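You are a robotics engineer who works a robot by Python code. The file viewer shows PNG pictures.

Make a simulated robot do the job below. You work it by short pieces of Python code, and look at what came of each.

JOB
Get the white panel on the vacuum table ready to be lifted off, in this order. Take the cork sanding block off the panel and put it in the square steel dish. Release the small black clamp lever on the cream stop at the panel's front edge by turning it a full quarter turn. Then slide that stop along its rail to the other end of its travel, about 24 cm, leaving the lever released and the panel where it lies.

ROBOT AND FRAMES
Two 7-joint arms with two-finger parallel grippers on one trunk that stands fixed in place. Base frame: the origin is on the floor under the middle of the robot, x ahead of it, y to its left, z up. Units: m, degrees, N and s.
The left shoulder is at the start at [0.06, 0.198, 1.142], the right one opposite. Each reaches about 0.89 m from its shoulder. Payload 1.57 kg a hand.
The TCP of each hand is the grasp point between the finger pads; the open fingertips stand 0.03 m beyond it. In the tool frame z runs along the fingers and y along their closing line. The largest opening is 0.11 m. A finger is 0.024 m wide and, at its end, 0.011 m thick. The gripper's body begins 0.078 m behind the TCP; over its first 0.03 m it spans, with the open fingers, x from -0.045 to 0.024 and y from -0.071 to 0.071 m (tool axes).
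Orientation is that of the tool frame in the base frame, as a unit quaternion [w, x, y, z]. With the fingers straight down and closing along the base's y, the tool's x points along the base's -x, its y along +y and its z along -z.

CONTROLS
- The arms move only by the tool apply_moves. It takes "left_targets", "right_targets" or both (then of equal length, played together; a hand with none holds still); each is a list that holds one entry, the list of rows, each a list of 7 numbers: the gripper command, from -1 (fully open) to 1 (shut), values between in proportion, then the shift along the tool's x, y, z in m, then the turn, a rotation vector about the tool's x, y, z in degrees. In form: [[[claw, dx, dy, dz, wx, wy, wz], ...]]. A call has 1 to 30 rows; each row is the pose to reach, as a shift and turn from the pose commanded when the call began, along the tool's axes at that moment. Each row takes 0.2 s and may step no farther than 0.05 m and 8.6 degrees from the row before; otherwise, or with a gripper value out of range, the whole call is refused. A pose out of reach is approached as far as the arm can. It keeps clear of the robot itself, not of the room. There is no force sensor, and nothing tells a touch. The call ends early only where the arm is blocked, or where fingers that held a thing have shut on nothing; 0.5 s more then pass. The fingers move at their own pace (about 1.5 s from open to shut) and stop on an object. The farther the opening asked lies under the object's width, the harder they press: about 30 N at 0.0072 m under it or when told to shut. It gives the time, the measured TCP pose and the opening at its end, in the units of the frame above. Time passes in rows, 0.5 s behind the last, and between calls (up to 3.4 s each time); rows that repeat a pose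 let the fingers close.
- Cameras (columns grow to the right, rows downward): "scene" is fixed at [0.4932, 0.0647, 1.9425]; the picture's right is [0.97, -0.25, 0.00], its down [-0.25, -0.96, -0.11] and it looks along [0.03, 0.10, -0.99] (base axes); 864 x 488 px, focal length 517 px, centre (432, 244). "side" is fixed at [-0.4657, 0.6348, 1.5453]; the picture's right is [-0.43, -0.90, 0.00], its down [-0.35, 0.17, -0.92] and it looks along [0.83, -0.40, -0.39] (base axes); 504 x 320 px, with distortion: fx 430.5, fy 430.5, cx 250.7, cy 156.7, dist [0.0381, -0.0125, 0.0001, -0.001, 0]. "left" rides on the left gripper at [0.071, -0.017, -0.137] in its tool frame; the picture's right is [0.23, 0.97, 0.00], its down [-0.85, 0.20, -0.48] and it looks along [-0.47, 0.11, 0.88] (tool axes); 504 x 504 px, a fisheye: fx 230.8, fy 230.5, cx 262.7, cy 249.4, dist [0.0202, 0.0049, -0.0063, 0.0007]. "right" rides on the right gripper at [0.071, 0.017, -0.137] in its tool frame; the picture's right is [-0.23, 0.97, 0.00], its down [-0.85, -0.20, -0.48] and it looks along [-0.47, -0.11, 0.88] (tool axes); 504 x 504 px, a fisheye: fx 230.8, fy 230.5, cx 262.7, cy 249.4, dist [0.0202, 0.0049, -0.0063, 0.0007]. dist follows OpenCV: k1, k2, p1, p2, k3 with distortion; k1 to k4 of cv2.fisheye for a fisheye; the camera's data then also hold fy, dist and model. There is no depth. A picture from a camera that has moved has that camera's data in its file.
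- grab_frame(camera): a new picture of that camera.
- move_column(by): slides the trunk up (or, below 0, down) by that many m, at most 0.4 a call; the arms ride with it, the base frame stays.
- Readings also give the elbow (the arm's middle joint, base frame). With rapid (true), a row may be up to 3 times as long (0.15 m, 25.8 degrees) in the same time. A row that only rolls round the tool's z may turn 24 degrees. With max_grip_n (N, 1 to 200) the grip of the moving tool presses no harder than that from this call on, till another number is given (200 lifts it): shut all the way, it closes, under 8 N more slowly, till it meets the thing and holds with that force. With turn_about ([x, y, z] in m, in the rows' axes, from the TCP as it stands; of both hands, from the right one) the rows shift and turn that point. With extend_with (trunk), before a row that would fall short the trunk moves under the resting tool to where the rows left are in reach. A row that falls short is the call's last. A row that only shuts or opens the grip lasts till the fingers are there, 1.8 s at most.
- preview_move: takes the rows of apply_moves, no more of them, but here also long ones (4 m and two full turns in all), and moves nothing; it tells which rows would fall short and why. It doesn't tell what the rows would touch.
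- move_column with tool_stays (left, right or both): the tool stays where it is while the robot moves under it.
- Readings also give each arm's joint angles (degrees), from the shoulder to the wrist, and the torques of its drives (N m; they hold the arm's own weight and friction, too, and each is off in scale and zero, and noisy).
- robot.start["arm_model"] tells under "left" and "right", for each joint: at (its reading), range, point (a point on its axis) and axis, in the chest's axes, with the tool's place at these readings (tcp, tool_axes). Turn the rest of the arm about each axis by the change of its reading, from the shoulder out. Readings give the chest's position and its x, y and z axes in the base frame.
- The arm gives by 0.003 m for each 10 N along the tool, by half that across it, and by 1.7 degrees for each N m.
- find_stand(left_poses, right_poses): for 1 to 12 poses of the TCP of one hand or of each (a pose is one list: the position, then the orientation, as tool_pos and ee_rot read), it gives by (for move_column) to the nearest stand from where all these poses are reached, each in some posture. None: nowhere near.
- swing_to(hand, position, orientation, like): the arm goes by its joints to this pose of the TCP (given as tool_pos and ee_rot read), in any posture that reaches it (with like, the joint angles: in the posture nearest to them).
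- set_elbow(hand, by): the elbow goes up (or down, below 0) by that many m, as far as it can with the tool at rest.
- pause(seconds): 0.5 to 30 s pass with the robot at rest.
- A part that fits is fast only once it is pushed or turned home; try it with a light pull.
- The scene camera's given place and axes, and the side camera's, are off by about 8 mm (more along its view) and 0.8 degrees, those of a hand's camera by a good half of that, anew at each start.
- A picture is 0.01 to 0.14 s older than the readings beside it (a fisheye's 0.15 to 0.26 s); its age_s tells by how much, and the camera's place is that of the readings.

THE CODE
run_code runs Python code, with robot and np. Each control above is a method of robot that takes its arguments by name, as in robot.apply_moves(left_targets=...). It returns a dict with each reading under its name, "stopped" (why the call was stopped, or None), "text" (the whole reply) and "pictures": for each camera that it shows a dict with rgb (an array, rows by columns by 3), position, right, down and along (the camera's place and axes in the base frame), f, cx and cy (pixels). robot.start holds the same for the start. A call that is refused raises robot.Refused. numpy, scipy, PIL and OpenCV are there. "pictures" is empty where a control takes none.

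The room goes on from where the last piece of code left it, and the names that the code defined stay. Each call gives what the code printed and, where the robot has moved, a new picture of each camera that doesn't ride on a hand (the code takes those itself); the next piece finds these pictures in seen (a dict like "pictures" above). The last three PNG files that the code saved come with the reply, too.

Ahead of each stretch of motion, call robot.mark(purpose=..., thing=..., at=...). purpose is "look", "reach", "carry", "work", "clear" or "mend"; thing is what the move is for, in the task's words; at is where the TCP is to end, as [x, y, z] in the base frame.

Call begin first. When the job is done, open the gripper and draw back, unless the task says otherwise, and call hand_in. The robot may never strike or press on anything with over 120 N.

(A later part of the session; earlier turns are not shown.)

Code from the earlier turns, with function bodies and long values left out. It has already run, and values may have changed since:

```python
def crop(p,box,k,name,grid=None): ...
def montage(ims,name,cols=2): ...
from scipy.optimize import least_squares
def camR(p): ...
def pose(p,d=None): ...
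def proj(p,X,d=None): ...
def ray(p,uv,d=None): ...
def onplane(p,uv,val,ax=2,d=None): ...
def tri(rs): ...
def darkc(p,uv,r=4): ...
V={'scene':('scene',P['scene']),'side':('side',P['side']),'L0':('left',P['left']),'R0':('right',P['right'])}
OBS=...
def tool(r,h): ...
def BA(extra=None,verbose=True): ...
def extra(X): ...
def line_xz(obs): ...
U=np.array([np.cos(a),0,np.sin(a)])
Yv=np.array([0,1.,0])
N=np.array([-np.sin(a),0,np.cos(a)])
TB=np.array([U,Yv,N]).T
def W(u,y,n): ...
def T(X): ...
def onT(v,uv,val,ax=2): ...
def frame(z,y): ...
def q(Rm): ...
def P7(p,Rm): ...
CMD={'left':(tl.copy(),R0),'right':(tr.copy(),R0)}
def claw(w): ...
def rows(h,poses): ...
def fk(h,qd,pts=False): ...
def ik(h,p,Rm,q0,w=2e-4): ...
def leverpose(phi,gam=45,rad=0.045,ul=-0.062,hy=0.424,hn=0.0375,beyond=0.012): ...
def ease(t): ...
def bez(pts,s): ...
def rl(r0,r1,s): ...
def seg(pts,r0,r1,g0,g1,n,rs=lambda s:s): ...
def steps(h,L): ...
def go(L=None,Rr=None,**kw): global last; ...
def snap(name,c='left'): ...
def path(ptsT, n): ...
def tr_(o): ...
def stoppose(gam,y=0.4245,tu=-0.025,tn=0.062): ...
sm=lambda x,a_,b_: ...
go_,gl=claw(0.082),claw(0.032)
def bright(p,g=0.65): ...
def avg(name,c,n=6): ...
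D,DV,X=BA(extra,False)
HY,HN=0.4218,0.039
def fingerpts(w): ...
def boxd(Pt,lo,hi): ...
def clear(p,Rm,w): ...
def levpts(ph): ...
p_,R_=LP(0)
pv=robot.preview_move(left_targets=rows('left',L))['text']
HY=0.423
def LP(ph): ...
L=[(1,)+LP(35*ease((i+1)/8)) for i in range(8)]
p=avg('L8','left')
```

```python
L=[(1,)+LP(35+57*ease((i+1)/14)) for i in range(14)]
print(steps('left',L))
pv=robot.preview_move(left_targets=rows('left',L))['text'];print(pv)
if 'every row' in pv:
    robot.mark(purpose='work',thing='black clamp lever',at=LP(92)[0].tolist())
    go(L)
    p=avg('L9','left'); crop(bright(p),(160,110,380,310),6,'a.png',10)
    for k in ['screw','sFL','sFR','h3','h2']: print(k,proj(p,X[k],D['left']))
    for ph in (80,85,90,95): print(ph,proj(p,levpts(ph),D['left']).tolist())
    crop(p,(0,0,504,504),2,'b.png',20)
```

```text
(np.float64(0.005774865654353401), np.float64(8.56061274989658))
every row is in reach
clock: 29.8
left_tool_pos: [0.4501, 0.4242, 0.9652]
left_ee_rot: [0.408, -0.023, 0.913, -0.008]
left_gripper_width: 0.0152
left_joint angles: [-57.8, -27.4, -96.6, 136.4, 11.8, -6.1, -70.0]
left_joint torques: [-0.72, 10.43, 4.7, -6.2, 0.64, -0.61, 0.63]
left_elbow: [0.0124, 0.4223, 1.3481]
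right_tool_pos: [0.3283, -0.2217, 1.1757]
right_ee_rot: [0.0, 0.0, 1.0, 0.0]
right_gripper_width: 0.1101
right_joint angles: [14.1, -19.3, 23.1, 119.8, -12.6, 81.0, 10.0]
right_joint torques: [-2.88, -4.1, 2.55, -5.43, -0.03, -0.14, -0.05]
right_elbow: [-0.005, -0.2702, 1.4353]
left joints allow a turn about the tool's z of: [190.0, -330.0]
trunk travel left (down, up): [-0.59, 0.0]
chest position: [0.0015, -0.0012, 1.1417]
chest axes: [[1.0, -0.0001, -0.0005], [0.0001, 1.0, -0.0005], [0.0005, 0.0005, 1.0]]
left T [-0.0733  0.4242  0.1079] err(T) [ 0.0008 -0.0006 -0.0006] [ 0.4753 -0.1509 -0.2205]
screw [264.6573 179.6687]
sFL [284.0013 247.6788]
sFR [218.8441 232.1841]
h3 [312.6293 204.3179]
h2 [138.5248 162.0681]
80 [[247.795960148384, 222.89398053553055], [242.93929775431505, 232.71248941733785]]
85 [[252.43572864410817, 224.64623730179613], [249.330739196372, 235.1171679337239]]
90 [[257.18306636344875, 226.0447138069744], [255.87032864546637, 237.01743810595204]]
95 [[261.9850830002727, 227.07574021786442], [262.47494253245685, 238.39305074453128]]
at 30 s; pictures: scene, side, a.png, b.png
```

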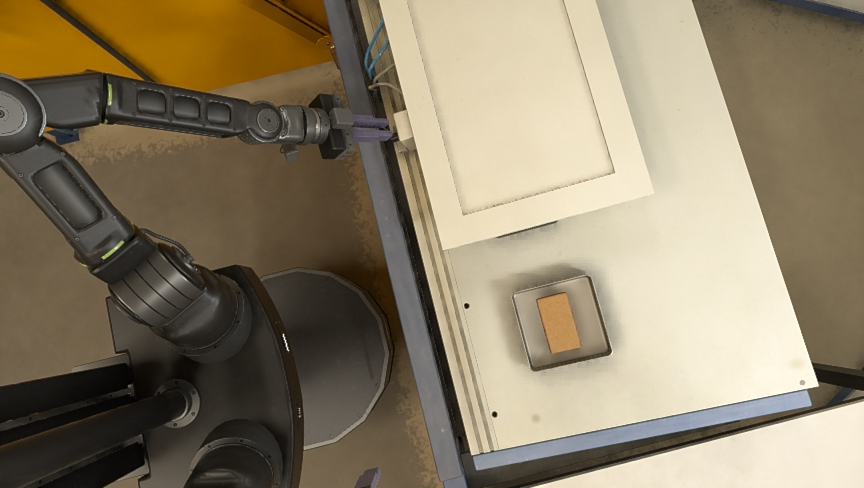

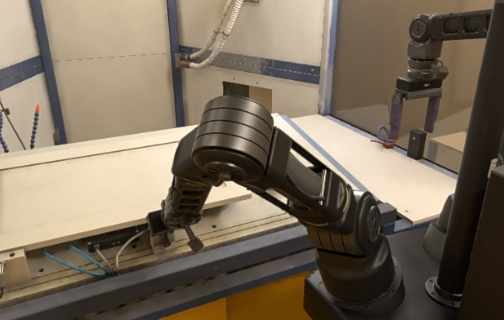

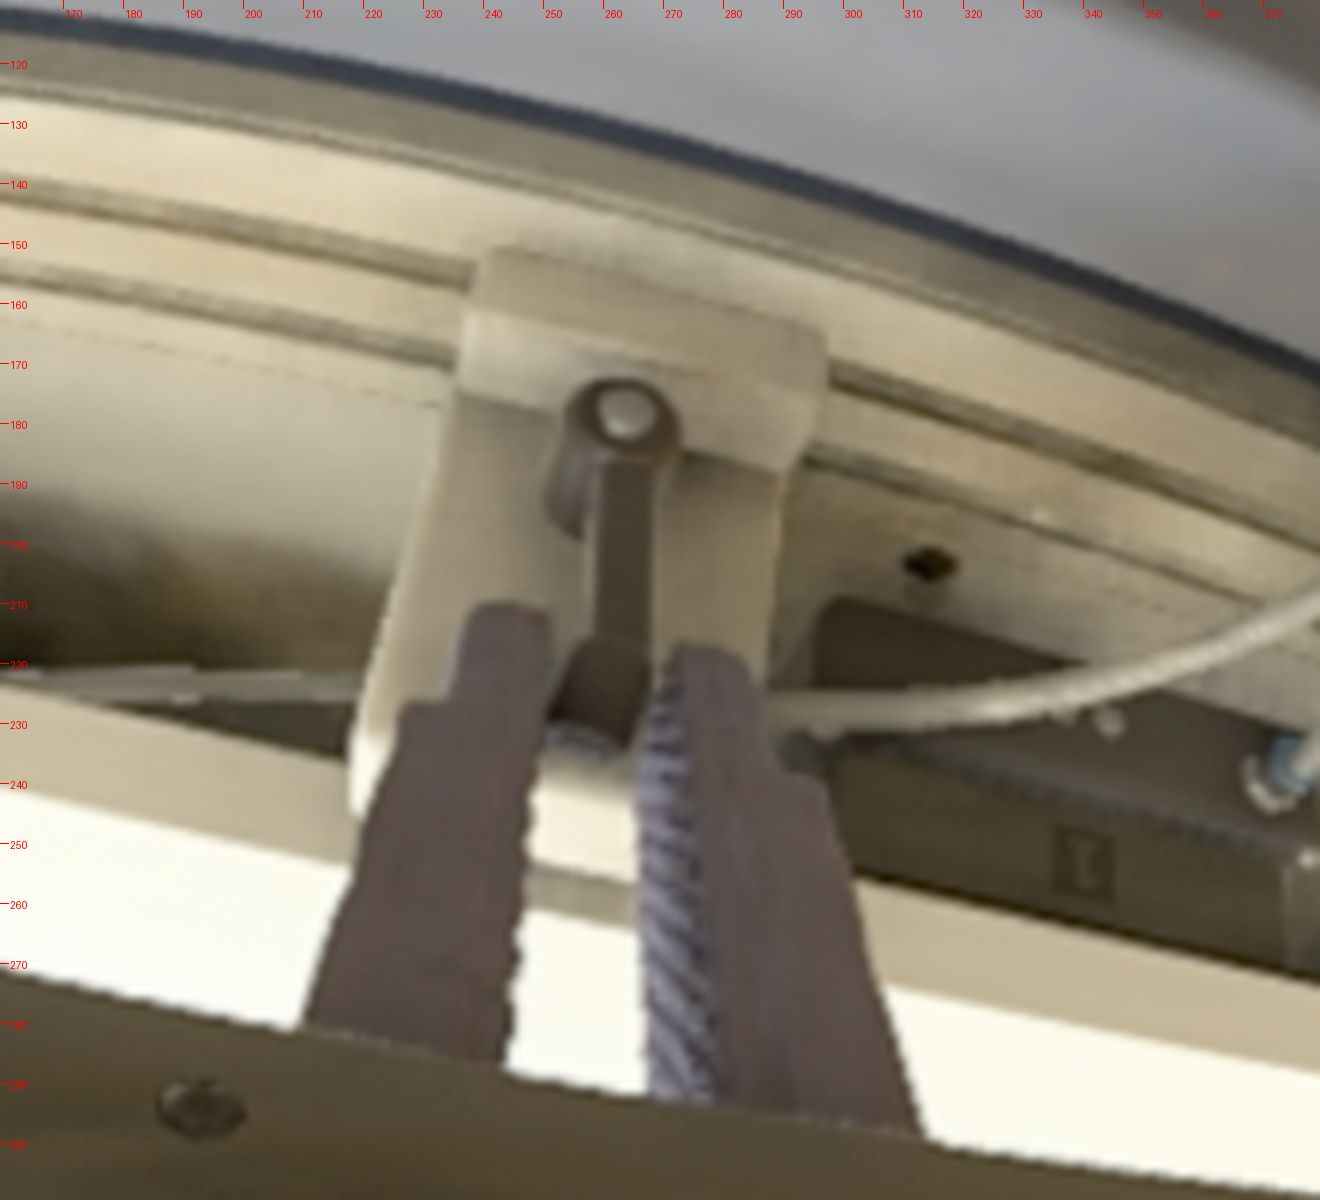

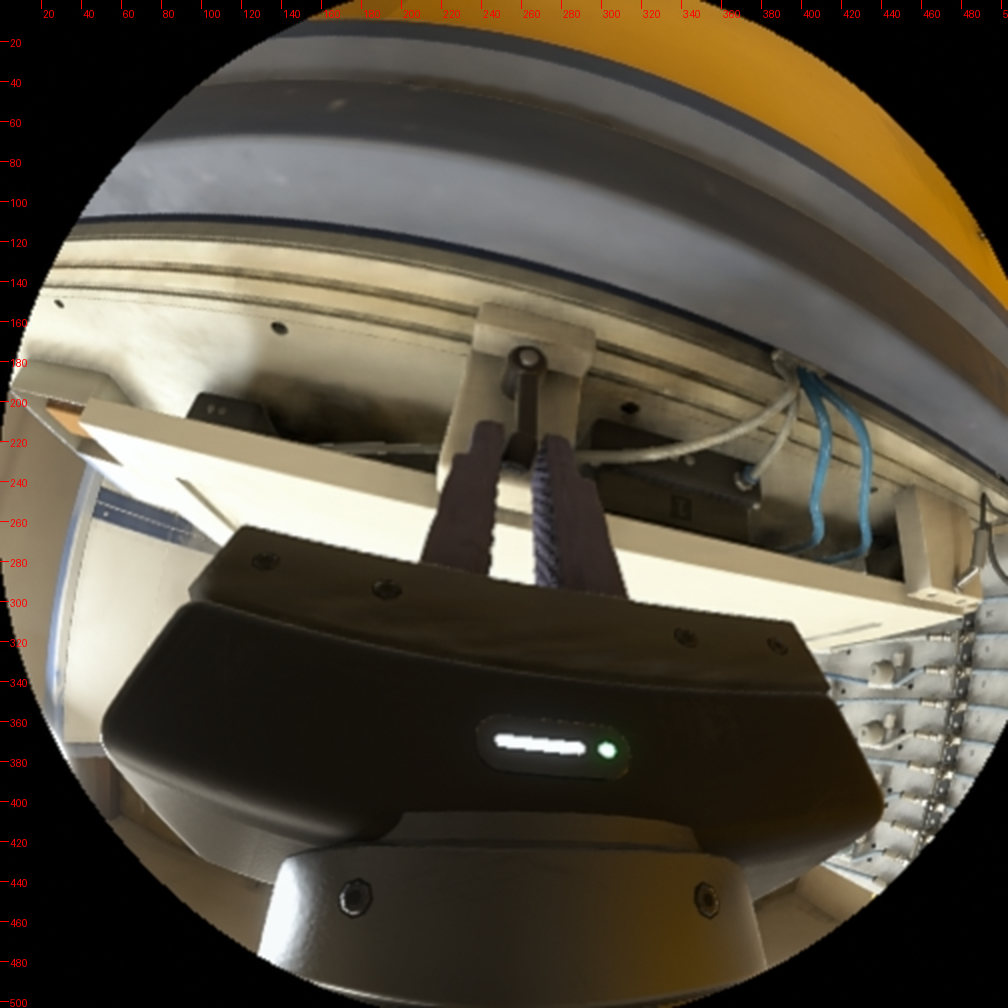

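```python
add={'L7':{'screw':(273.5,164.3),'sFL':(365,143),'sFR':(337,228.5),'sBL':(384.5,154),'sBR':(358,225),'h3':darkc(V['L7'][1],(315,93),9)},
'L8':{'screw':(273,168),'sFL':(354.5,179),'sFR':(305.5,238.5),'sBL':(367,194),'sBR':(323.5,244),'h3':darkc(V['L8'][1],(330.5,122),8)},
'L9':{'screw':(263.7,178.2),'sFR':(217.5,231),'h3':darkc(V['L9'][1],(314.3,203.5),6),'h2':darkc(V['L9'][1],(139.5,164),6),'h1':darkc(V['L9'][1],(29.3,151.5),4),'pFR':(40,211)}}
for v,o in add.items():
    for k,uv in o.items(): OBS[k][v]=uv
D,DV,X=BA(extra,False)
print(D['left'])
for k in ['h1','h2','h3','sFL','sFR','sBL','sBR','screw','tip','pFR']: print(k,T(X[k]),{v:np.round(proj(V[v][1],X[k],DV[v])-uv,1).tolist() for v,uv in OBS[k].items() if v[0]=='L'})
c=T(X['screw'])
LO={'tip':{'side':(188.3,239.3),'L0':(246.3,257),'R0':(413.3,190.3),'scene':(395,163.3),'L6':(252.7,225.8),'L7':(254.8,238.5),'L8':(255.5,238),'L9':(257.3,232.7)},
'knee':{'side':(182.5,239.5),'L0':(252,259.7),'L6':(260.3,212.8),'L7':(263.3,222.5),'L8':(263.5,221),'L9':(261,218)}}
def lp_(z,i,ph):
    u_,r_,a_=z[3*i:3*i+3]; t_=np.radians(a_+ph); return W(u_,c[1]-r_*np.cos(t_),c[2]+r_*np.sin(t_))
def f(z):
    r=[]
    for i,k in enumerate(LO):
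        for v,uv in LO[k].items():
            ph={'L7':z[6],'L8':z[7],'L9':z[8]}.get(v,0); r+=list(proj(V[v][1],lp_(z,i,ph),DV[v])-uv)
    return np.array(r)
s=least_squares(f,[-.063,.058,0,-.057,.045,0,0,33,90]); print(s.x,s.fun.round(1),np.sqrt(np.diag(np.linalg.inv(s.jac.T@s.jac)))*0.6); ZL=s.x
for uv in [(263.5,188),(262.5,214)]: print(onT('L9',uv,-0.058,0))
print('cable',[tr_({'L9':a_,'L7':b_}) for a_,b_ in [((300,228),(345,128)),((310,228),(345,120))]])
```

```text
[ 0.0027  0.0021 -0.0012 -0.0037 -0.0004  0.0066]
h1 [0.0024 0.0414 0.0031] {'L3': [-0.4, 0.2], 'L9': [0.3, -0.5]}
h2 [-0.0004  0.268   0.0032] {'L0': [0.4, 0.3], 'L6': [0.4, 0.2], 'L9': [-0.3, -0.3]}
h3 [-0.0009  0.4906  0.0037] {'L0': [0.2, 0.3], 'L6': [0.1, -0.5], 'L7': [-0.2, -0.2], 'L8': [0.3, -0.1], 'L9': [-1.3, 0.0]}
sFL [-0.0356  0.4525  0.0865] {'L0': [0.2, 0.1], 'L1': [0.0, 0.3], 'L2': [0.3, -0.2], 'L6': [-0.4, -0.1], 'L7': [0.2, -0.0], 'L8': [-0.0, 0.7]}
sFR [-0.0354  0.3933  0.0871] {'L0': [-0.4, 0.2], 'L1': [0.6, -0.2], 'L2': [-0.5, 0.7], 'L6': [-0.2, -0.3], 'L7': [-0.0, -0.1], 'L8': [-0.3, 0.1], 'L9': [1.1, 0.7]}
sBL [-0.0079  0.4519  0.0893] {'L6': [-0.3, 0.1], 'L7': [0.2, -0.3], 'L8': [-0.1, 0.2]}
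sBR [-0.0072  0.3943  0.0887] {'L6': [0.5, -0.5], 'L7': [0.1, 0.5], 'L8': [-0.6, -0.3]}
screw [-0.0604  0.4205  0.0377] {'L0': [-0.1, -0.0], 'L6': [0.1, 0.0], 'L7': [-0.3, 0.6], 'L8': [0.5, -0.4], 'L9': [0.3, 0.4]}
tip [-0.0635  0.3637  0.0398] {'L0': [0.3, -0.4], 'L6': [-0.3, 0.2]}
pFR [-0.0036  0.1585  0.0967] {'L9': [-1.1, -1.4]}
[-0.0638  0.0569  2.7709 -0.0608  0.0428  5.588   0.278  30.9025 90.195 ] [-0.2 -0.2  0.  -0.2  0.5  0.2  0.3 -0.  -0.1  0.5 -0.1  0.5 -0.1 -1.1 -0.3  0.4 -0.  -0.2  0.7  0.  -0.8 -0.2 -0.3  0.1  0.4 -1.2  0.   1.6] [0.0004 0.0002 0.7031 0.0005 0.0002 0.8289 0.7703 0.7677 0.8059]
[-0.058   0.422   0.0465]
[-0.058   0.4255  0.0731]
cable [(array([-0.0627,  0.4558,  0.0835]), {'L9': [-1.7, 3.3], 'L7': [-5.0, -2.7]}), (array([-0.0814,  0.457 ,  0.0937]), {'L9': [-2.3, 4.8], 'L7': [-7.7, -3.8]})]
at 30 s; pictures: none, as the robot has not moved
```

```python
R92=LP(92)[1]
L=[(1,LP(92+4*ease((i+1)/3))[0],R92) for i in range(3)]
robot.mark(purpose='work',thing='black clamp lever',at=LP(96)[0].tolist())
go(L)
p=avg('L10','left'); crop(bright(p),(160,110,380,310),6,'a.png',10)
```

```text
clock: 30.4
left_tool_pos: [0.4491, 0.4262, 0.9666]
left_ee_rot: [0.407, -0.022, 0.913, -0.01]
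left_gripper_width: 0.0151
left_joint angles: [-57.9, -27.4, -96.9, 135.9, 11.8, -5.5, -69.9]
left_joint torques: [-0.11, 10.57, 5.2, -8.54, 0.29, -1.5, 0.54]
left_elbow: [0.0124, 0.4223, 1.3481]
right_tool_pos: [0.3282, -0.2221, 1.1758]
right_ee_rot: [0.0, 0.0, 1.0, 0.0]
right_gripper_width: 0.1101
right_joint angles: [14.1, -19.3, 23.1, 119.8, -12.6, 81.0, 9.9]
right_joint torques: [-2.81, -4.91, 2.28, -5.1, 0.0, -0.26, -0.02]
right_elbow: [-0.005, -0.2702, 1.4353]
left joints allow a turn about the tool's z of: [190.0, -330.0]
trunk travel left (down, up): [-0.59, 0.0]
chest position: [0.0013, -0.0014, 1.1417]
chest axes: [[1.0, 0.0, -0.0004], [0.0, 1.0, -0.0003], [0.0004, 0.0003, 1.0]]
left T [-0.074   0.4262  0.1094] err(T) [ 0.     -0.0023  0.0012] [ 0.2778 -0.0536 -0.3879]
at 30 s; pictures: scene, side, a.png
```

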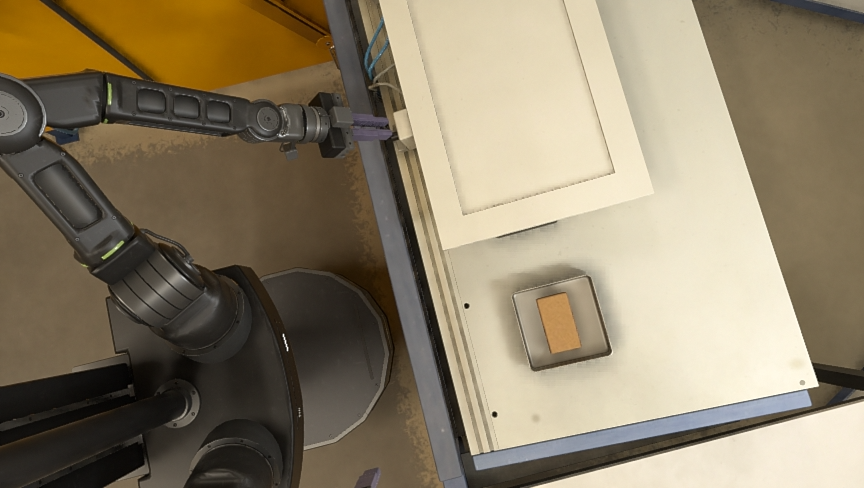

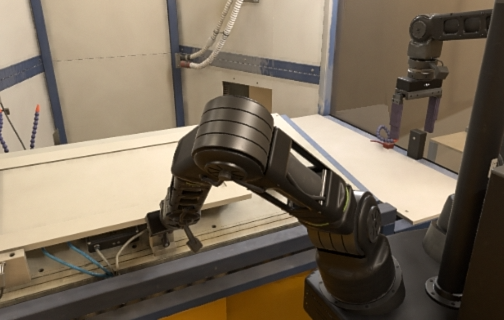

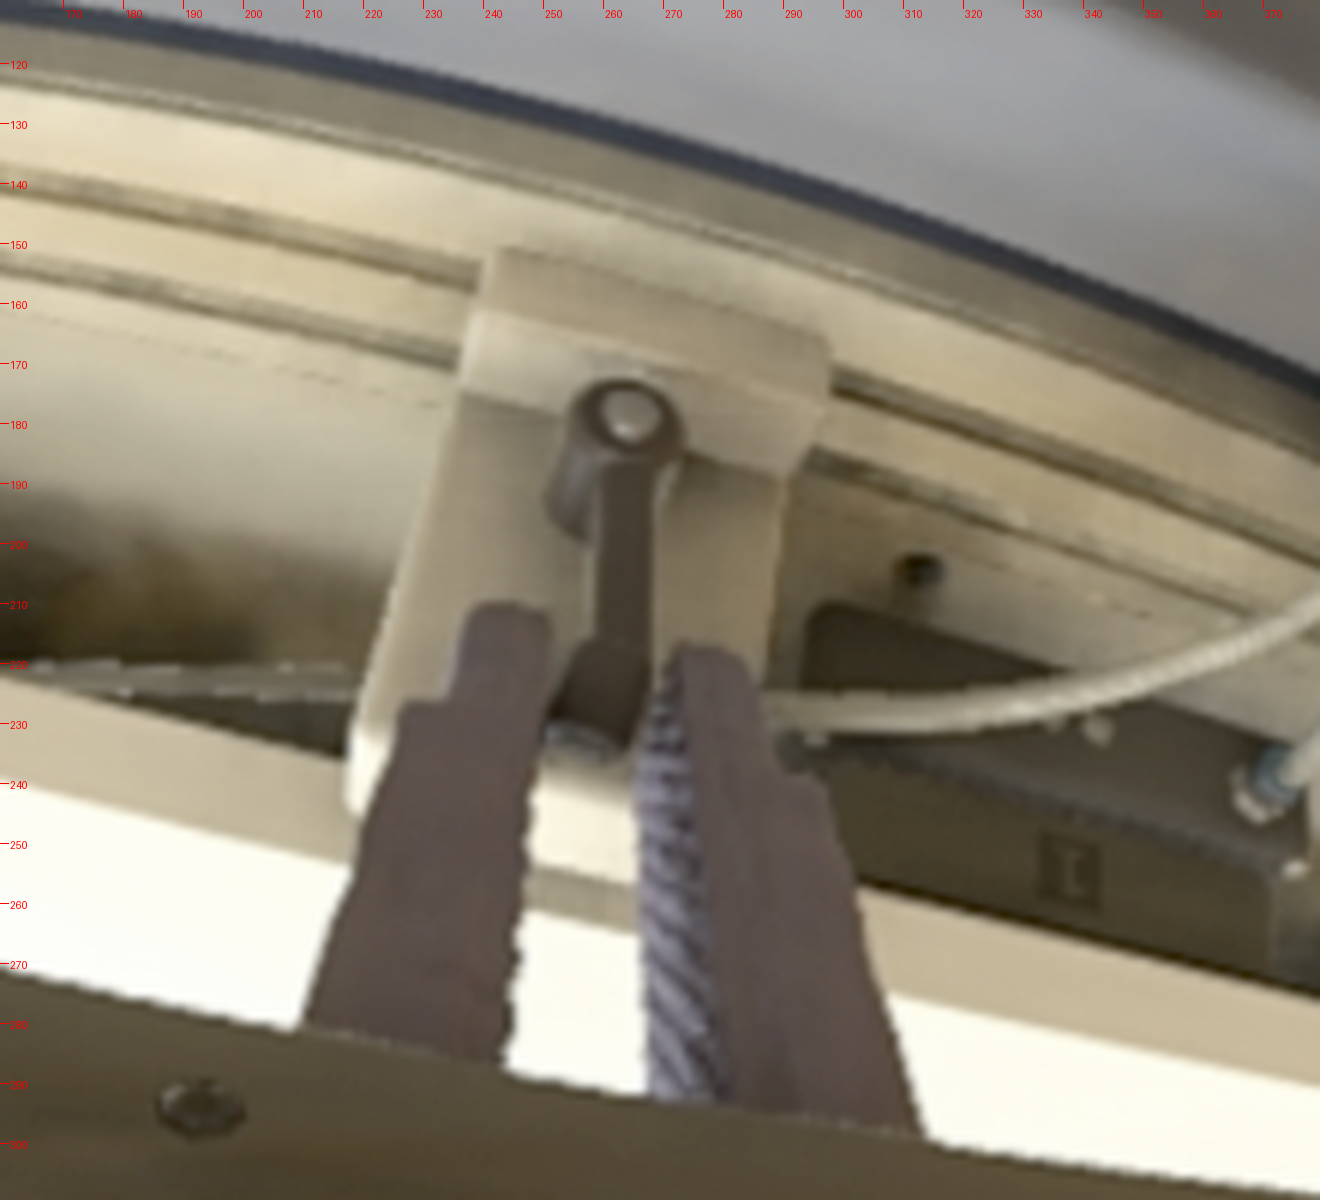

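```python
for v in ('L9','L10'):
    p=V[v][1]; inv=dict(p,rgb=255-p['rgb'])
    s_=darkc(inv,(264,178),6); h=darkc(p,(313,204),6); h2=darkc(p,(139,163),6)
    print(v,s_,onT(v,s_,-0.0604,0),onT(v,h,0.003),onT(v,h2,0.003))
c9=np.array([(287,227.3),(300,228.3),(320,228),(340,224),(360,218.5),(378,210),(392,198)])
c9d=np.concatenate([np.linspace(a_,b_,25) for a_,b_ in zip(c9,c9[1:])])
for uv in [(332.5,140),(332,120),(330,100),(324,78),(312,52),(298,35),(280,25)]:
    c_=[tr_({'L6':uv,'L9':tuple(s)}) for s in c9d]; b=min(c_,key=lambda x:np.abs(x[1]['L9']).sum()); print('cable',b)
SY=0.4245
for gs in (62,66,70,75):
    ps_,Rs=stoppose(gs,SY,-0.024,0.064)
    L=[(0,)+stoppose(gs,y,-0.024,0.064) for y in np.linspace(SY,0.17,12)]; L.append((0,L[-1][1]+N*0.09,Rs)); L.append((0,L[-1][1]+N*0.05-U*0.02,Rs))
    print(gs,clear(ps_,Rs,0.08),robot.preview_move(left_targets=rows('left',L))['text'])
```

```text
L9 (263.5323781168589, 176.40435429847415) [-0.0604  0.4197  0.0354] [-0.001   0.4923  0.003 ] [0.0003 0.2681 0.003 ]
L10 (263.94887082204156, 175.14046973803073) [-0.0604  0.4209  0.0353] [0.0049 0.4917 0.003 ] [-0.0005  0.2686  0.003 ]
cable (array([-0.0039,  0.4592,  0.0492]), {'L6': [-1.3, -1.9], 'L9': [-1.7, 1.2]})
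cable (array([-0.0029,  0.4771,  0.0433]), {'L6': [-0.0, -0.0], 'L9': [-0.0, 0.0]})
cable (array([-0.0122,  0.4947,  0.0426]), {'L6': [0.1, 0.2], 'L9': [0.2, -0.1]})
cable (array([-0.0221,  0.5135,  0.0376]), {'L6': [0.1, 0.2], 'L9': [0.2, -0.1]})
cable (array([-0.0399,  0.5338,  0.0324]), {'L6': [-0.1, -0.2], 'L9': [-0.1, 0.0]})
cable (array([-0.0571,  0.5435,  0.0294]), {'L6': [0.1, 0.2], 'L9': [0.1, -0.0]})
cable (array([-0.0776,  0.5434,  0.0299]), {'L6': [0.0, 0.1], 'L9': [0.1, -0.0]})
62 [0.009  0.0414 0.0564 0.0095] every row is in reach
66 [0.009  0.0421 0.0571 0.0094] every row is in reach
70 [0.009  0.0429 0.0579 0.0093] every row is in reach
75 [0.009  0.0438 0.0589 0.009 ] every row is in reach
at 30 s; pictures: scene, side
```

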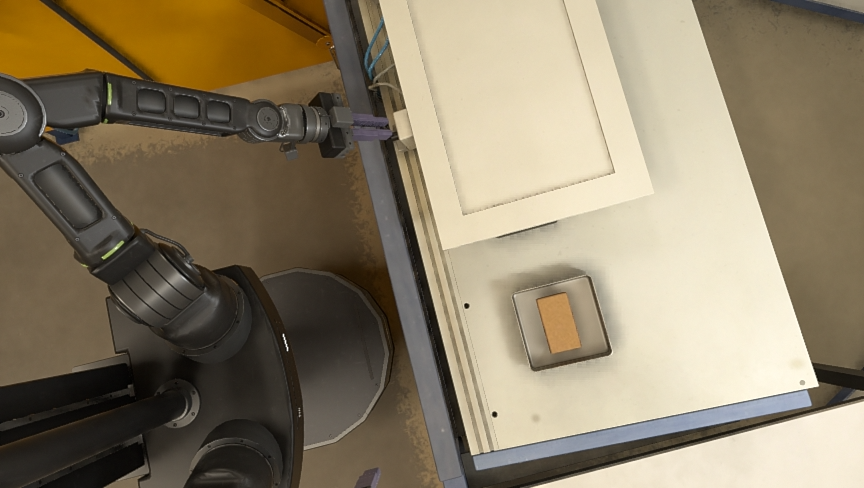

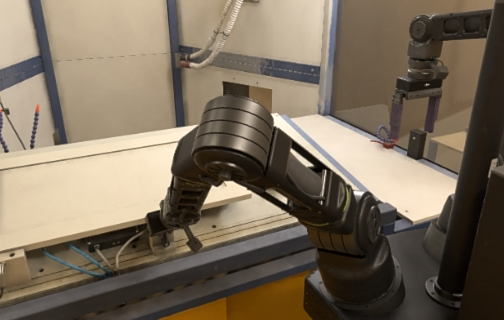

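```python
ps_,Rs=stoppose(68,SY,-0.025,0.064)
p0,r0=CMD['left']; go_=claw(0.082)
L=[(go_,p0,r0)]+seg([p0,ps_],r0,Rs,go_,go_,6)+[(1,ps_,Rs)]
print(steps('left',L),[(clear(p,r_,0.08)*1000).round(0).tolist() for g,p,r_ in L])
pv=robot.preview_move(left_targets=rows('left',L))['text'];print(pv)
if 'every row' in pv:
    robot.mark(purpose='reach',thing='cream stop',at=ps_.tolist())
    go(L,max_grip_n=30)
    p=avg('L11','left'); crop(bright(p),(150,90,380,310),6,'a.png',10)
```

```text
(np.float64(0.010353365710442155), np.float64(4.080980298000763)) [[10.0, 60.0, 74.0, 39.0], [8.0, 59.0, 72.0, 37.0], [6.0, 55.0, 69.0, 31.0], [7.0, 51.0, 65.0, 24.0], [8.0, 47.0, 61.0, 16.0], [9.0, 44.0, 59.0, 11.0], [9.0, 42.0, 58.0, 10.0], [9.0, 42.0, 58.0, 10.0]]
every row is in reach
clock: 34.8
left_tool_pos: [0.4889, 0.4246, 0.9565]
left_ee_rot: [0.273, 0.001, 0.962, 0.0]
left_gripper_width: 0.0599
left_joint angles: [-114.3, -12.3, -146.1, 121.9, -17.7, 11.4, -24.2]
left_joint torques: [-3.06, 18.79, 2.02, -5.84, -0.27, -0.6, 0.4]
left_elbow: [0.1148, 0.3725, 1.3898]
right_tool_pos: [0.3288, -0.2217, 1.1757]
right_ee_rot: [0.0, 0.0, 1.0, 0.0]
right_gripper_width: 0.1101
right_joint angles: [14.1, -19.4, 23.1, 119.9, -12.6, 80.9, 9.9]
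right_joint torques: [-3.29, -4.62, 2.2, -5.45, -0.03, -0.18, -0.03]
right_elbow: [-0.005, -0.2702, 1.4353]
left joints allow a turn about the tool's z of: [190.0, -200.0]
trunk travel left (down, up): [-0.59, 0.0]
chest position: [0.0008, 0.0011, 1.1424]
chest axes: [[1.0, 0.0, -0.0009], [0.0, 1.0, -0.0006], [0.0009, 0.0006, 1.0]]
left T [-0.0366  0.4246  0.0926] err(T) [-0.0003  0.0001  0.0007] [ 0.012   0.3138 -0.114 ]
at 35 s; pictures: scene, side, a.png
```

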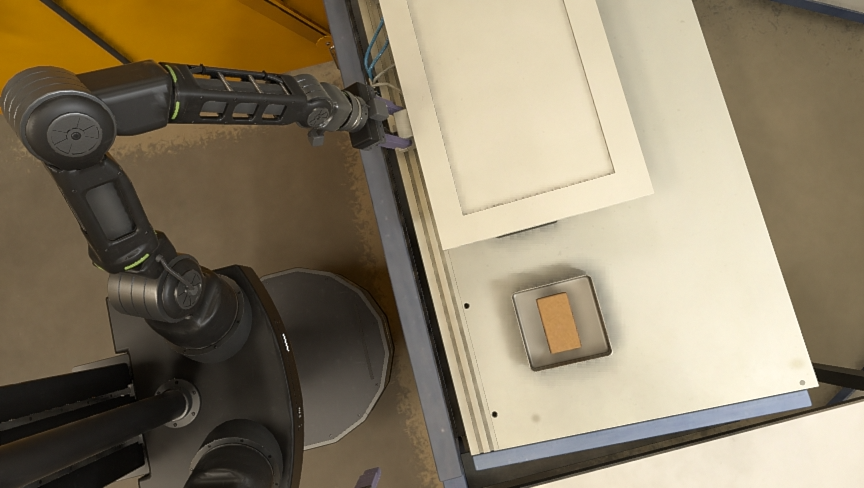

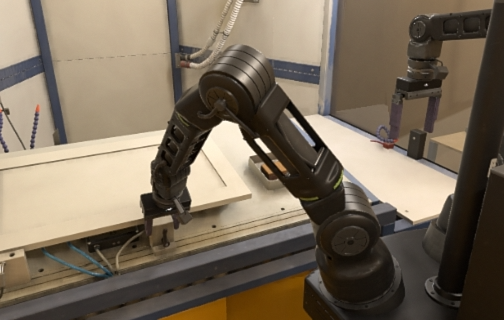

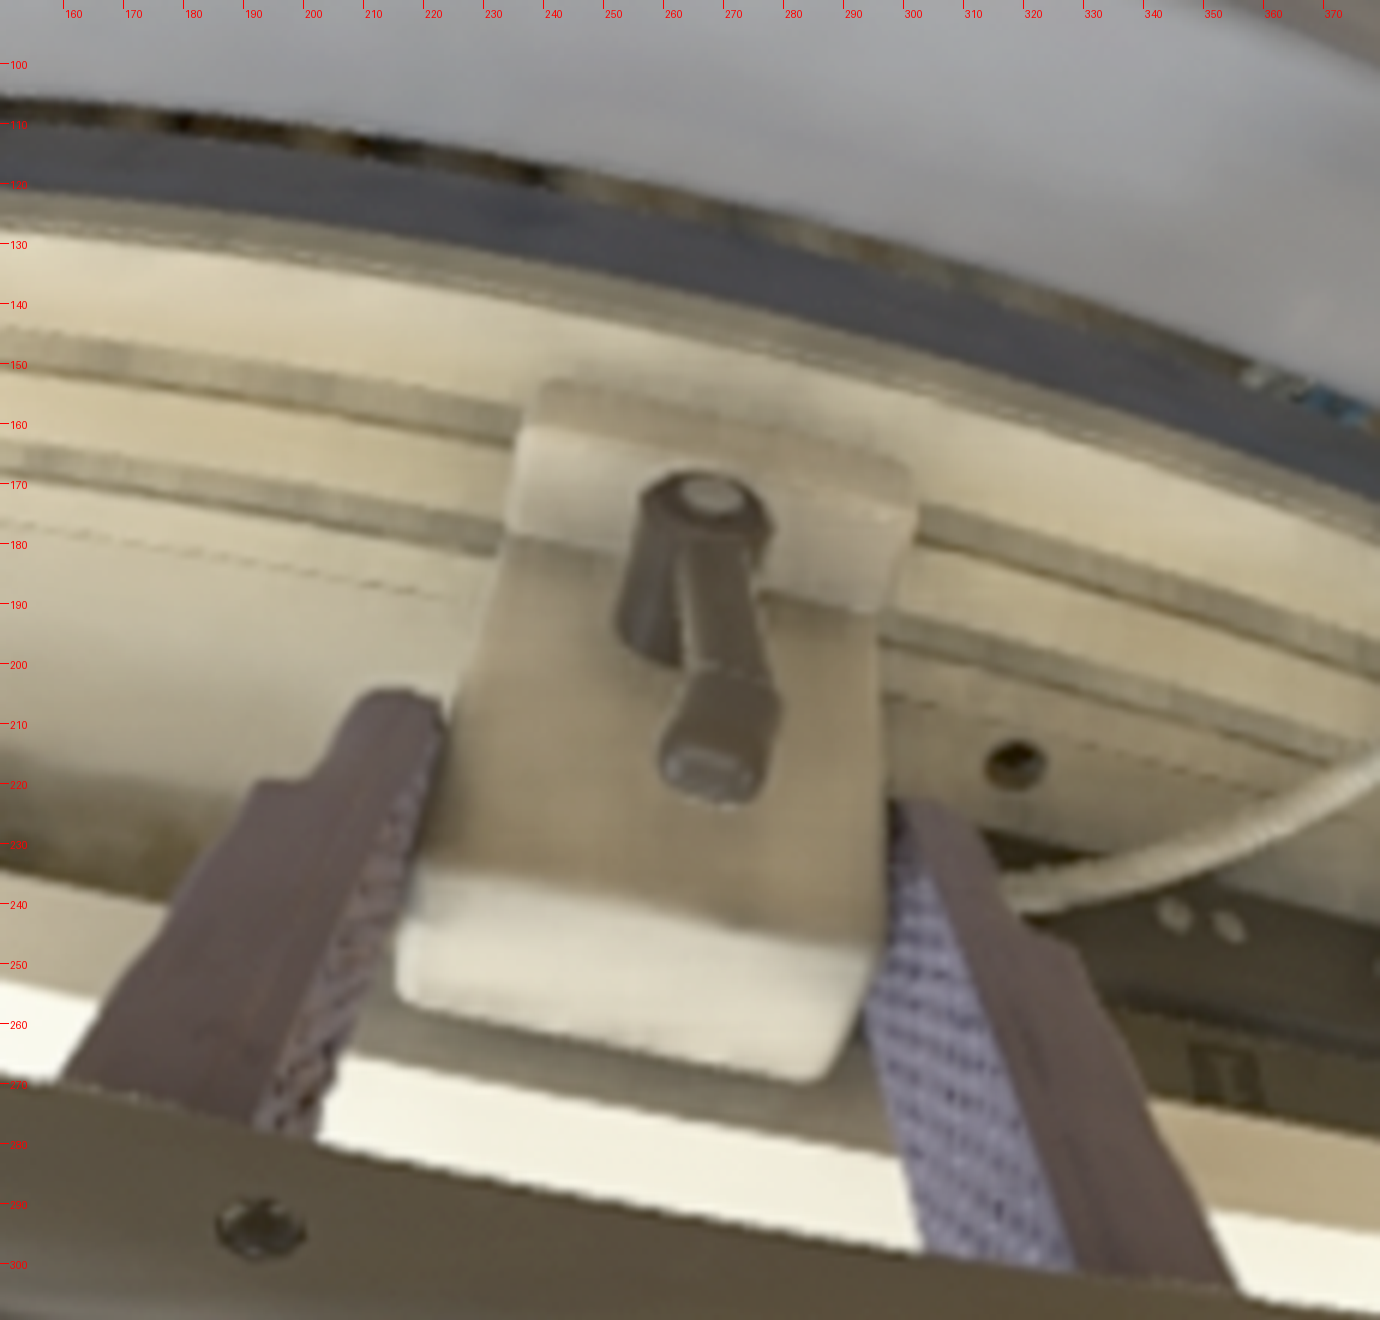

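```python
def SP(y): return stoppose(68,y,-0.025,0.064)
L=[(1,)+SP(SY-0.009*ease((i+1)/3)) for i in range(3)]
robot.mark(purpose='work',thing='cream stop',at=SP(SY-0.24)[0].tolist())
go(L)
p=avg('L12','left'); crop(bright(p),(150,90,380,310),6,'a.png',10)
```

```text
clock: 35.9
left_tool_pos: [0.4893, 0.416, 0.9572]
left_ee_rot: [0.273, 0.001, 0.962, 0.001]
left_gripper_width: 0.0599
left_joint angles: [-113.0, -12.3, -143.6, 122.9, -24.7, 10.9, -16.7]
left_joint torques: [-3.37, 16.92, 2.22, -5.1, -0.32, -0.54, 0.33]
left_elbow: [0.1149, 0.3729, 1.392]
right_tool_pos: [0.3283, -0.2219, 1.1757]
right_ee_rot: [0.0, 0.0, 1.0, 0.0]
right_gripper_width: 0.1101
right_joint angles: [14.1, -19.4, 23.1, 120.0, -12.6, 80.9, 9.9]
right_joint torques: [-3.06, -4.37, 2.43, -5.55, -0.05, -0.13, -0.05]
right_elbow: [-0.005, -0.2702, 1.4353]
left joints allow a turn about the tool's z of: [190.0, -190.0]
trunk travel left (down, up): [-0.59, 0.0]
chest position: [0.0017, 0.001, 1.1419]
chest axes: [[1.0, 0.0, -0.0006], [0.0, 1.0, -0.0005], [0.0006, 0.0005, 1.0]]
left T [-0.0361  0.416   0.0932] err(T) [0.0002 0.0005 0.0014] [ 0.1259  0.3138 -0.102 ]
at 36 s; pictures: scene, side, a.png
```

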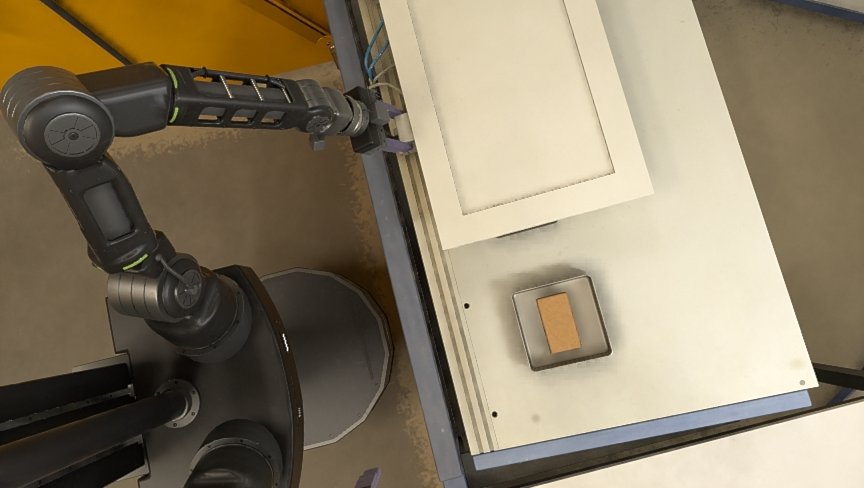

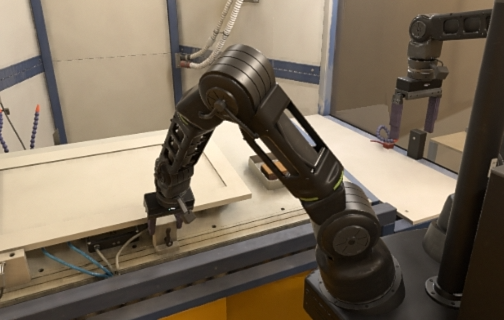

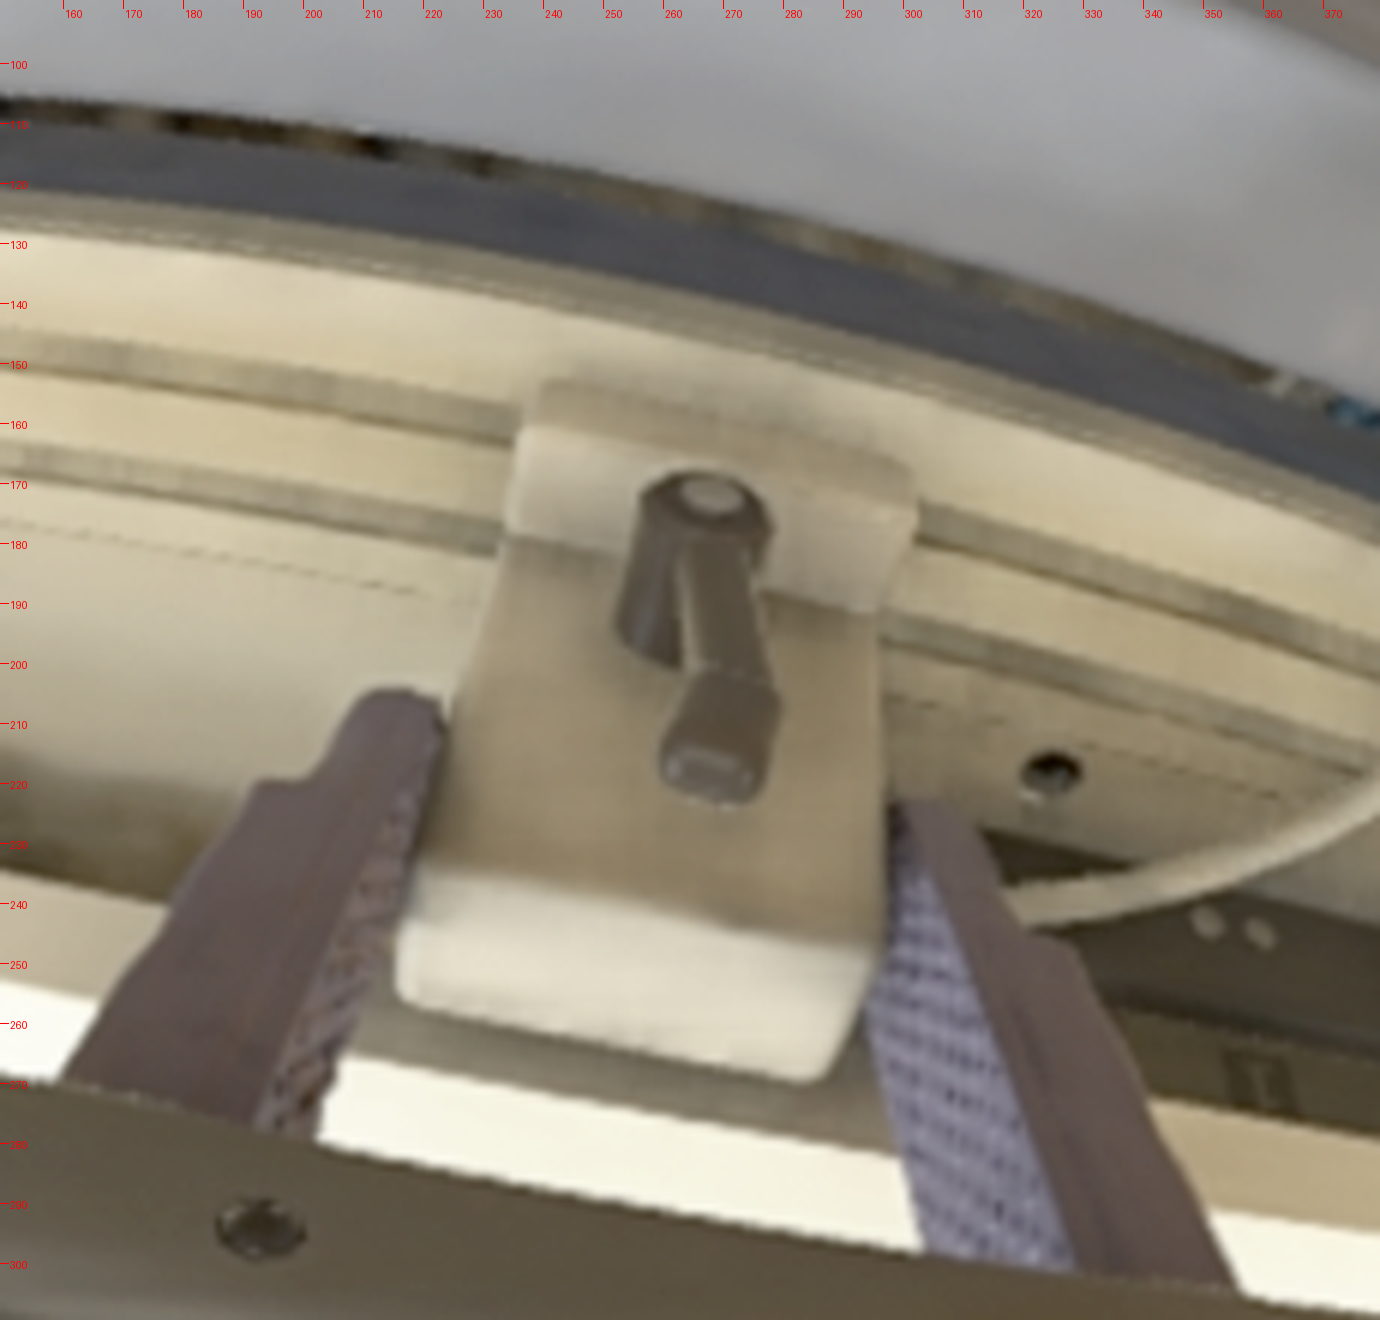

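```python
y0=SY-0.009;y1=0.423-0.234
L=[(1,)+SP(y0+(y1-y0)*ease((i+1)/22)) for i in range(22)]
pv=robot.preview_move(left_targets=rows('left',L+[(1,)+SP(0.165)]))['text'];print(pv)
if 'every row' in pv:
    robot.mark(purpose='work',thing='cream stop',at=SP(0.183)[0].tolist())
    go(L)
    p=avg('L13','left'); crop(bright(p),(150,90,380,310),6,'a.png',10)
```

```text
every row is in reach
clock: 40.6
left_tool_pos: [0.4903, 0.1909, 0.9577]
left_ee_rot: [0.275, -0.003, 0.961, 0.004]
left_gripper_width: 0.0599
left_joint angles: [-118.3, -34.4, -109.2, 137.5, -104.8, 48.1, 81.6]
left_joint torques: [-4.47, 12.86, 6.54, -4.6, -0.66, -1.13, -0.19]
left_elbow: [0.1769, 0.4195, 1.3235]
right_tool_pos: [0.3288, -0.2218, 1.1757]
right_ee_rot: [0.0, 0.0, 1.0, 0.0]
right_gripper_width: 0.1101
right_joint angles: [14.1, -19.4, 23.1, 119.9, -12.6, 81.0, 9.9]
right_joint torques: [-3.03, -4.39, 2.52, -5.46, -0.09, -0.18, -0.01]
right_elbow: [-0.005, -0.2702, 1.4353]
left joints allow a turn about the tool's z of: [250.0, -100.0]
trunk travel left (down, up): [-0.59, 0.0]
chest position: [0.0011, 0.0011, 1.1406]
chest axes: [[1.0, 0.0, -0.0009], [0.0, 1.0, -0.0005], [0.0009, 0.0005, 1.0]]
left T [-0.035   0.1909  0.0935] err(T) [0.0012 0.0019 0.0017] [0.4201 0.062  0.39  ]
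at 41 s; pictures: scene, side, a.png
```

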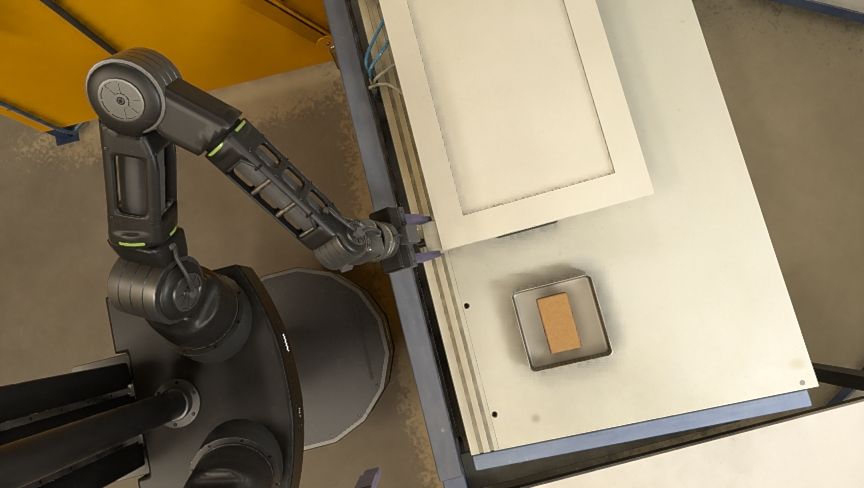

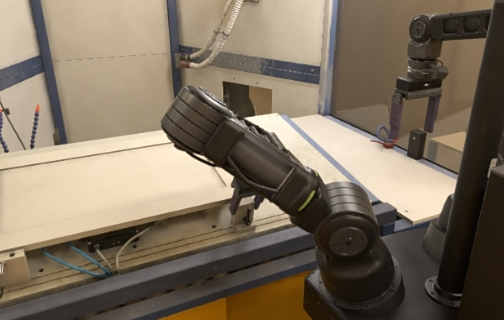

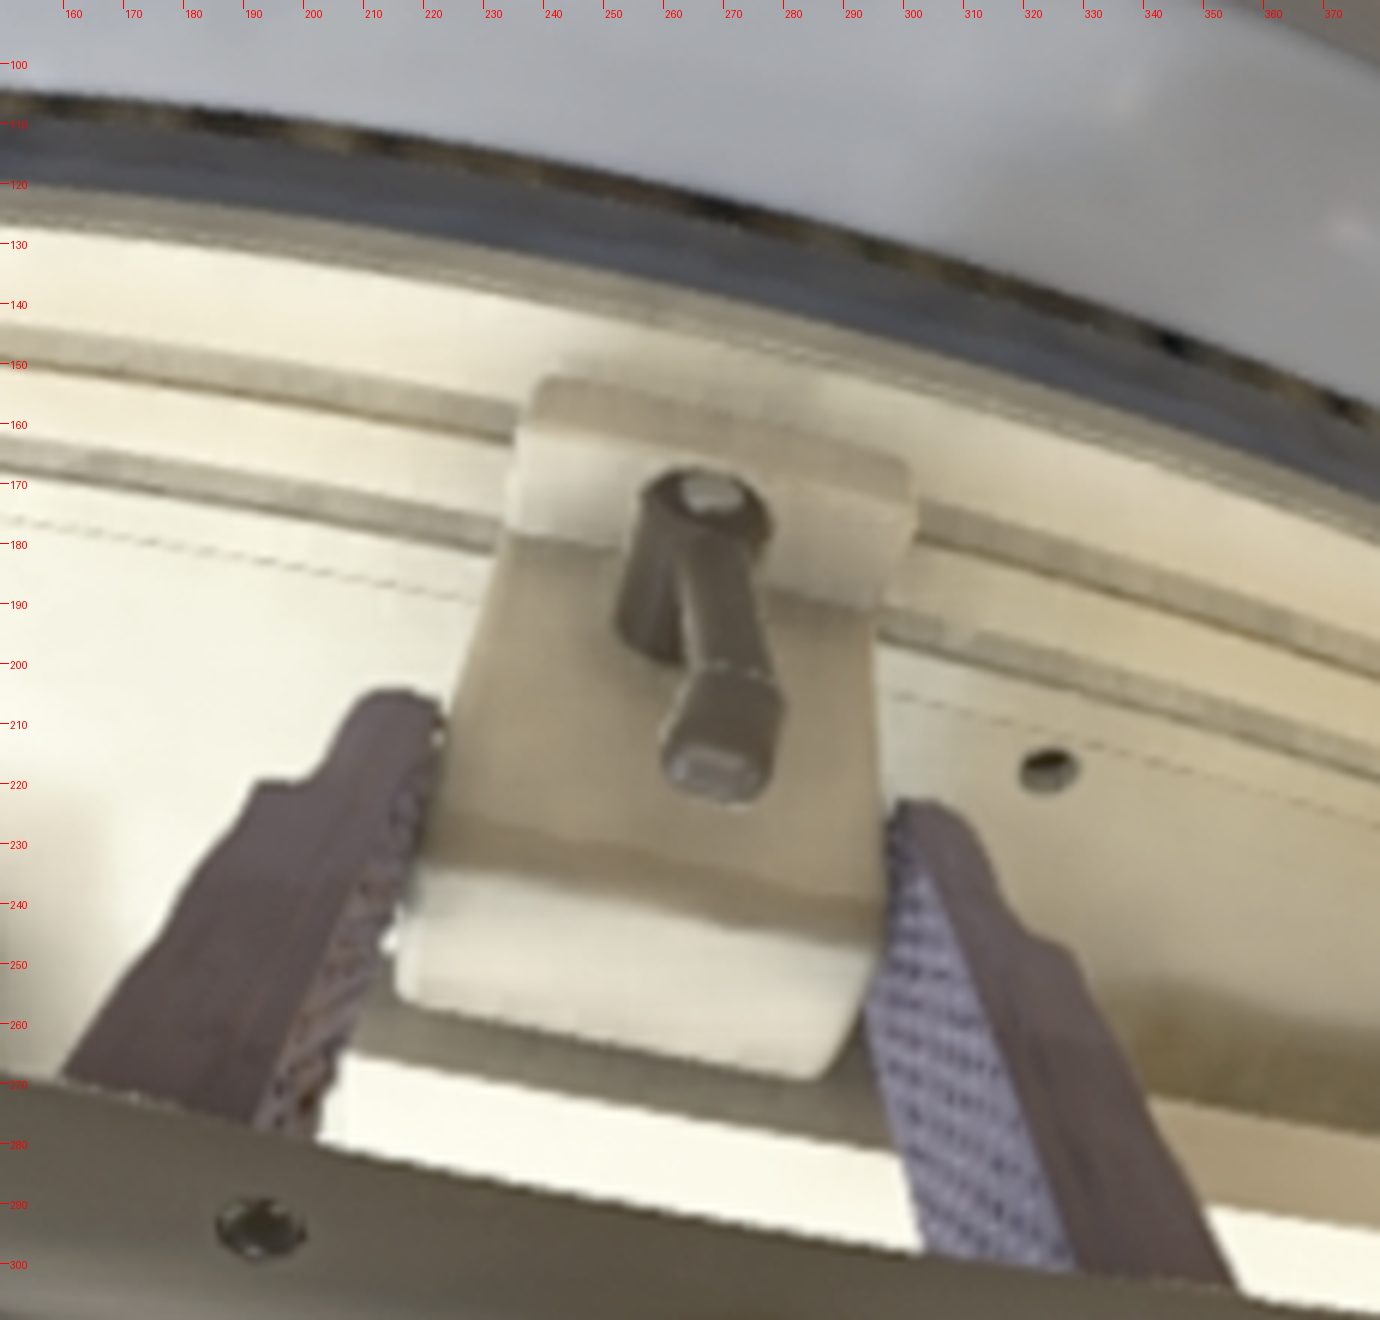

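```python
y0=y1;y1=0.180
L=[(1,)+SP(y0+(y1-y0)*ease((i+1)/5)) for i in range(5)]
robot.mark(purpose='work',thing='cream stop',at=SP(y1)[0].tolist())
go(L)
p=avg('L14','left'); crop(bright(p),(150,90,380,310),6,'a.png',10)
for v,g in (('L13',(324,218)),('L14',(330,219))):
    h=darkc(V[v][1],g,9); print(v,h,onT('L13',h,0.003))
```

```text
clock: 42.0
left_tool_pos: [0.4897, 0.185, 0.9573]
left_ee_rot: [0.274, -0.003, 0.962, 0.003]
left_gripper_width: 0.0599
left_joint angles: [-119.7, -35.1, -109.5, 137.3, -104.9, 49.0, 82.2]
left_joint torques: [-5.81, 10.1, 8.39, -1.63, -0.07, -3.68, -0.29]
left_elbow: [0.1825, 0.4189, 1.3241]
right_tool_pos: [0.3287, -0.2208, 1.1751]
right_ee_rot: [0.0, 0.0, 1.0, 0.0]
right_gripper_width: 0.1101
right_joint angles: [14.1, -19.3, 23.1, 119.9, -12.6, 80.9, 10.0]
right_joint torques: [-3.01, -4.26, 2.64, -5.67, -0.05, -0.24, 0.03]
right_elbow: [-0.005, -0.2702, 1.4353]
left joints allow a turn about the tool's z of: [260.0, -100.0]
trunk travel left (down, up): [-0.59, 0.0]
chest position: [0.0012, 0.0011, 1.1415]
chest axes: [[1.0, 0.0005, -0.0005], [-0.0005, 1.0, -0.0013], [0.0005, 0.0013, 1.0]]
left T [-0.0357  0.185   0.0932] err(T) [0.0006 0.005  0.0014] [0.3059 0.2036 0.3777]
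L13 (324.1181291662113, 217.541907988198) [0.0016 0.2649 0.003 ]
L14 (329.1021012212682, 218.99338701935895) [0.0019 0.2712 0.003 ]
at 42 s; pictures: scene, side, a.png
```

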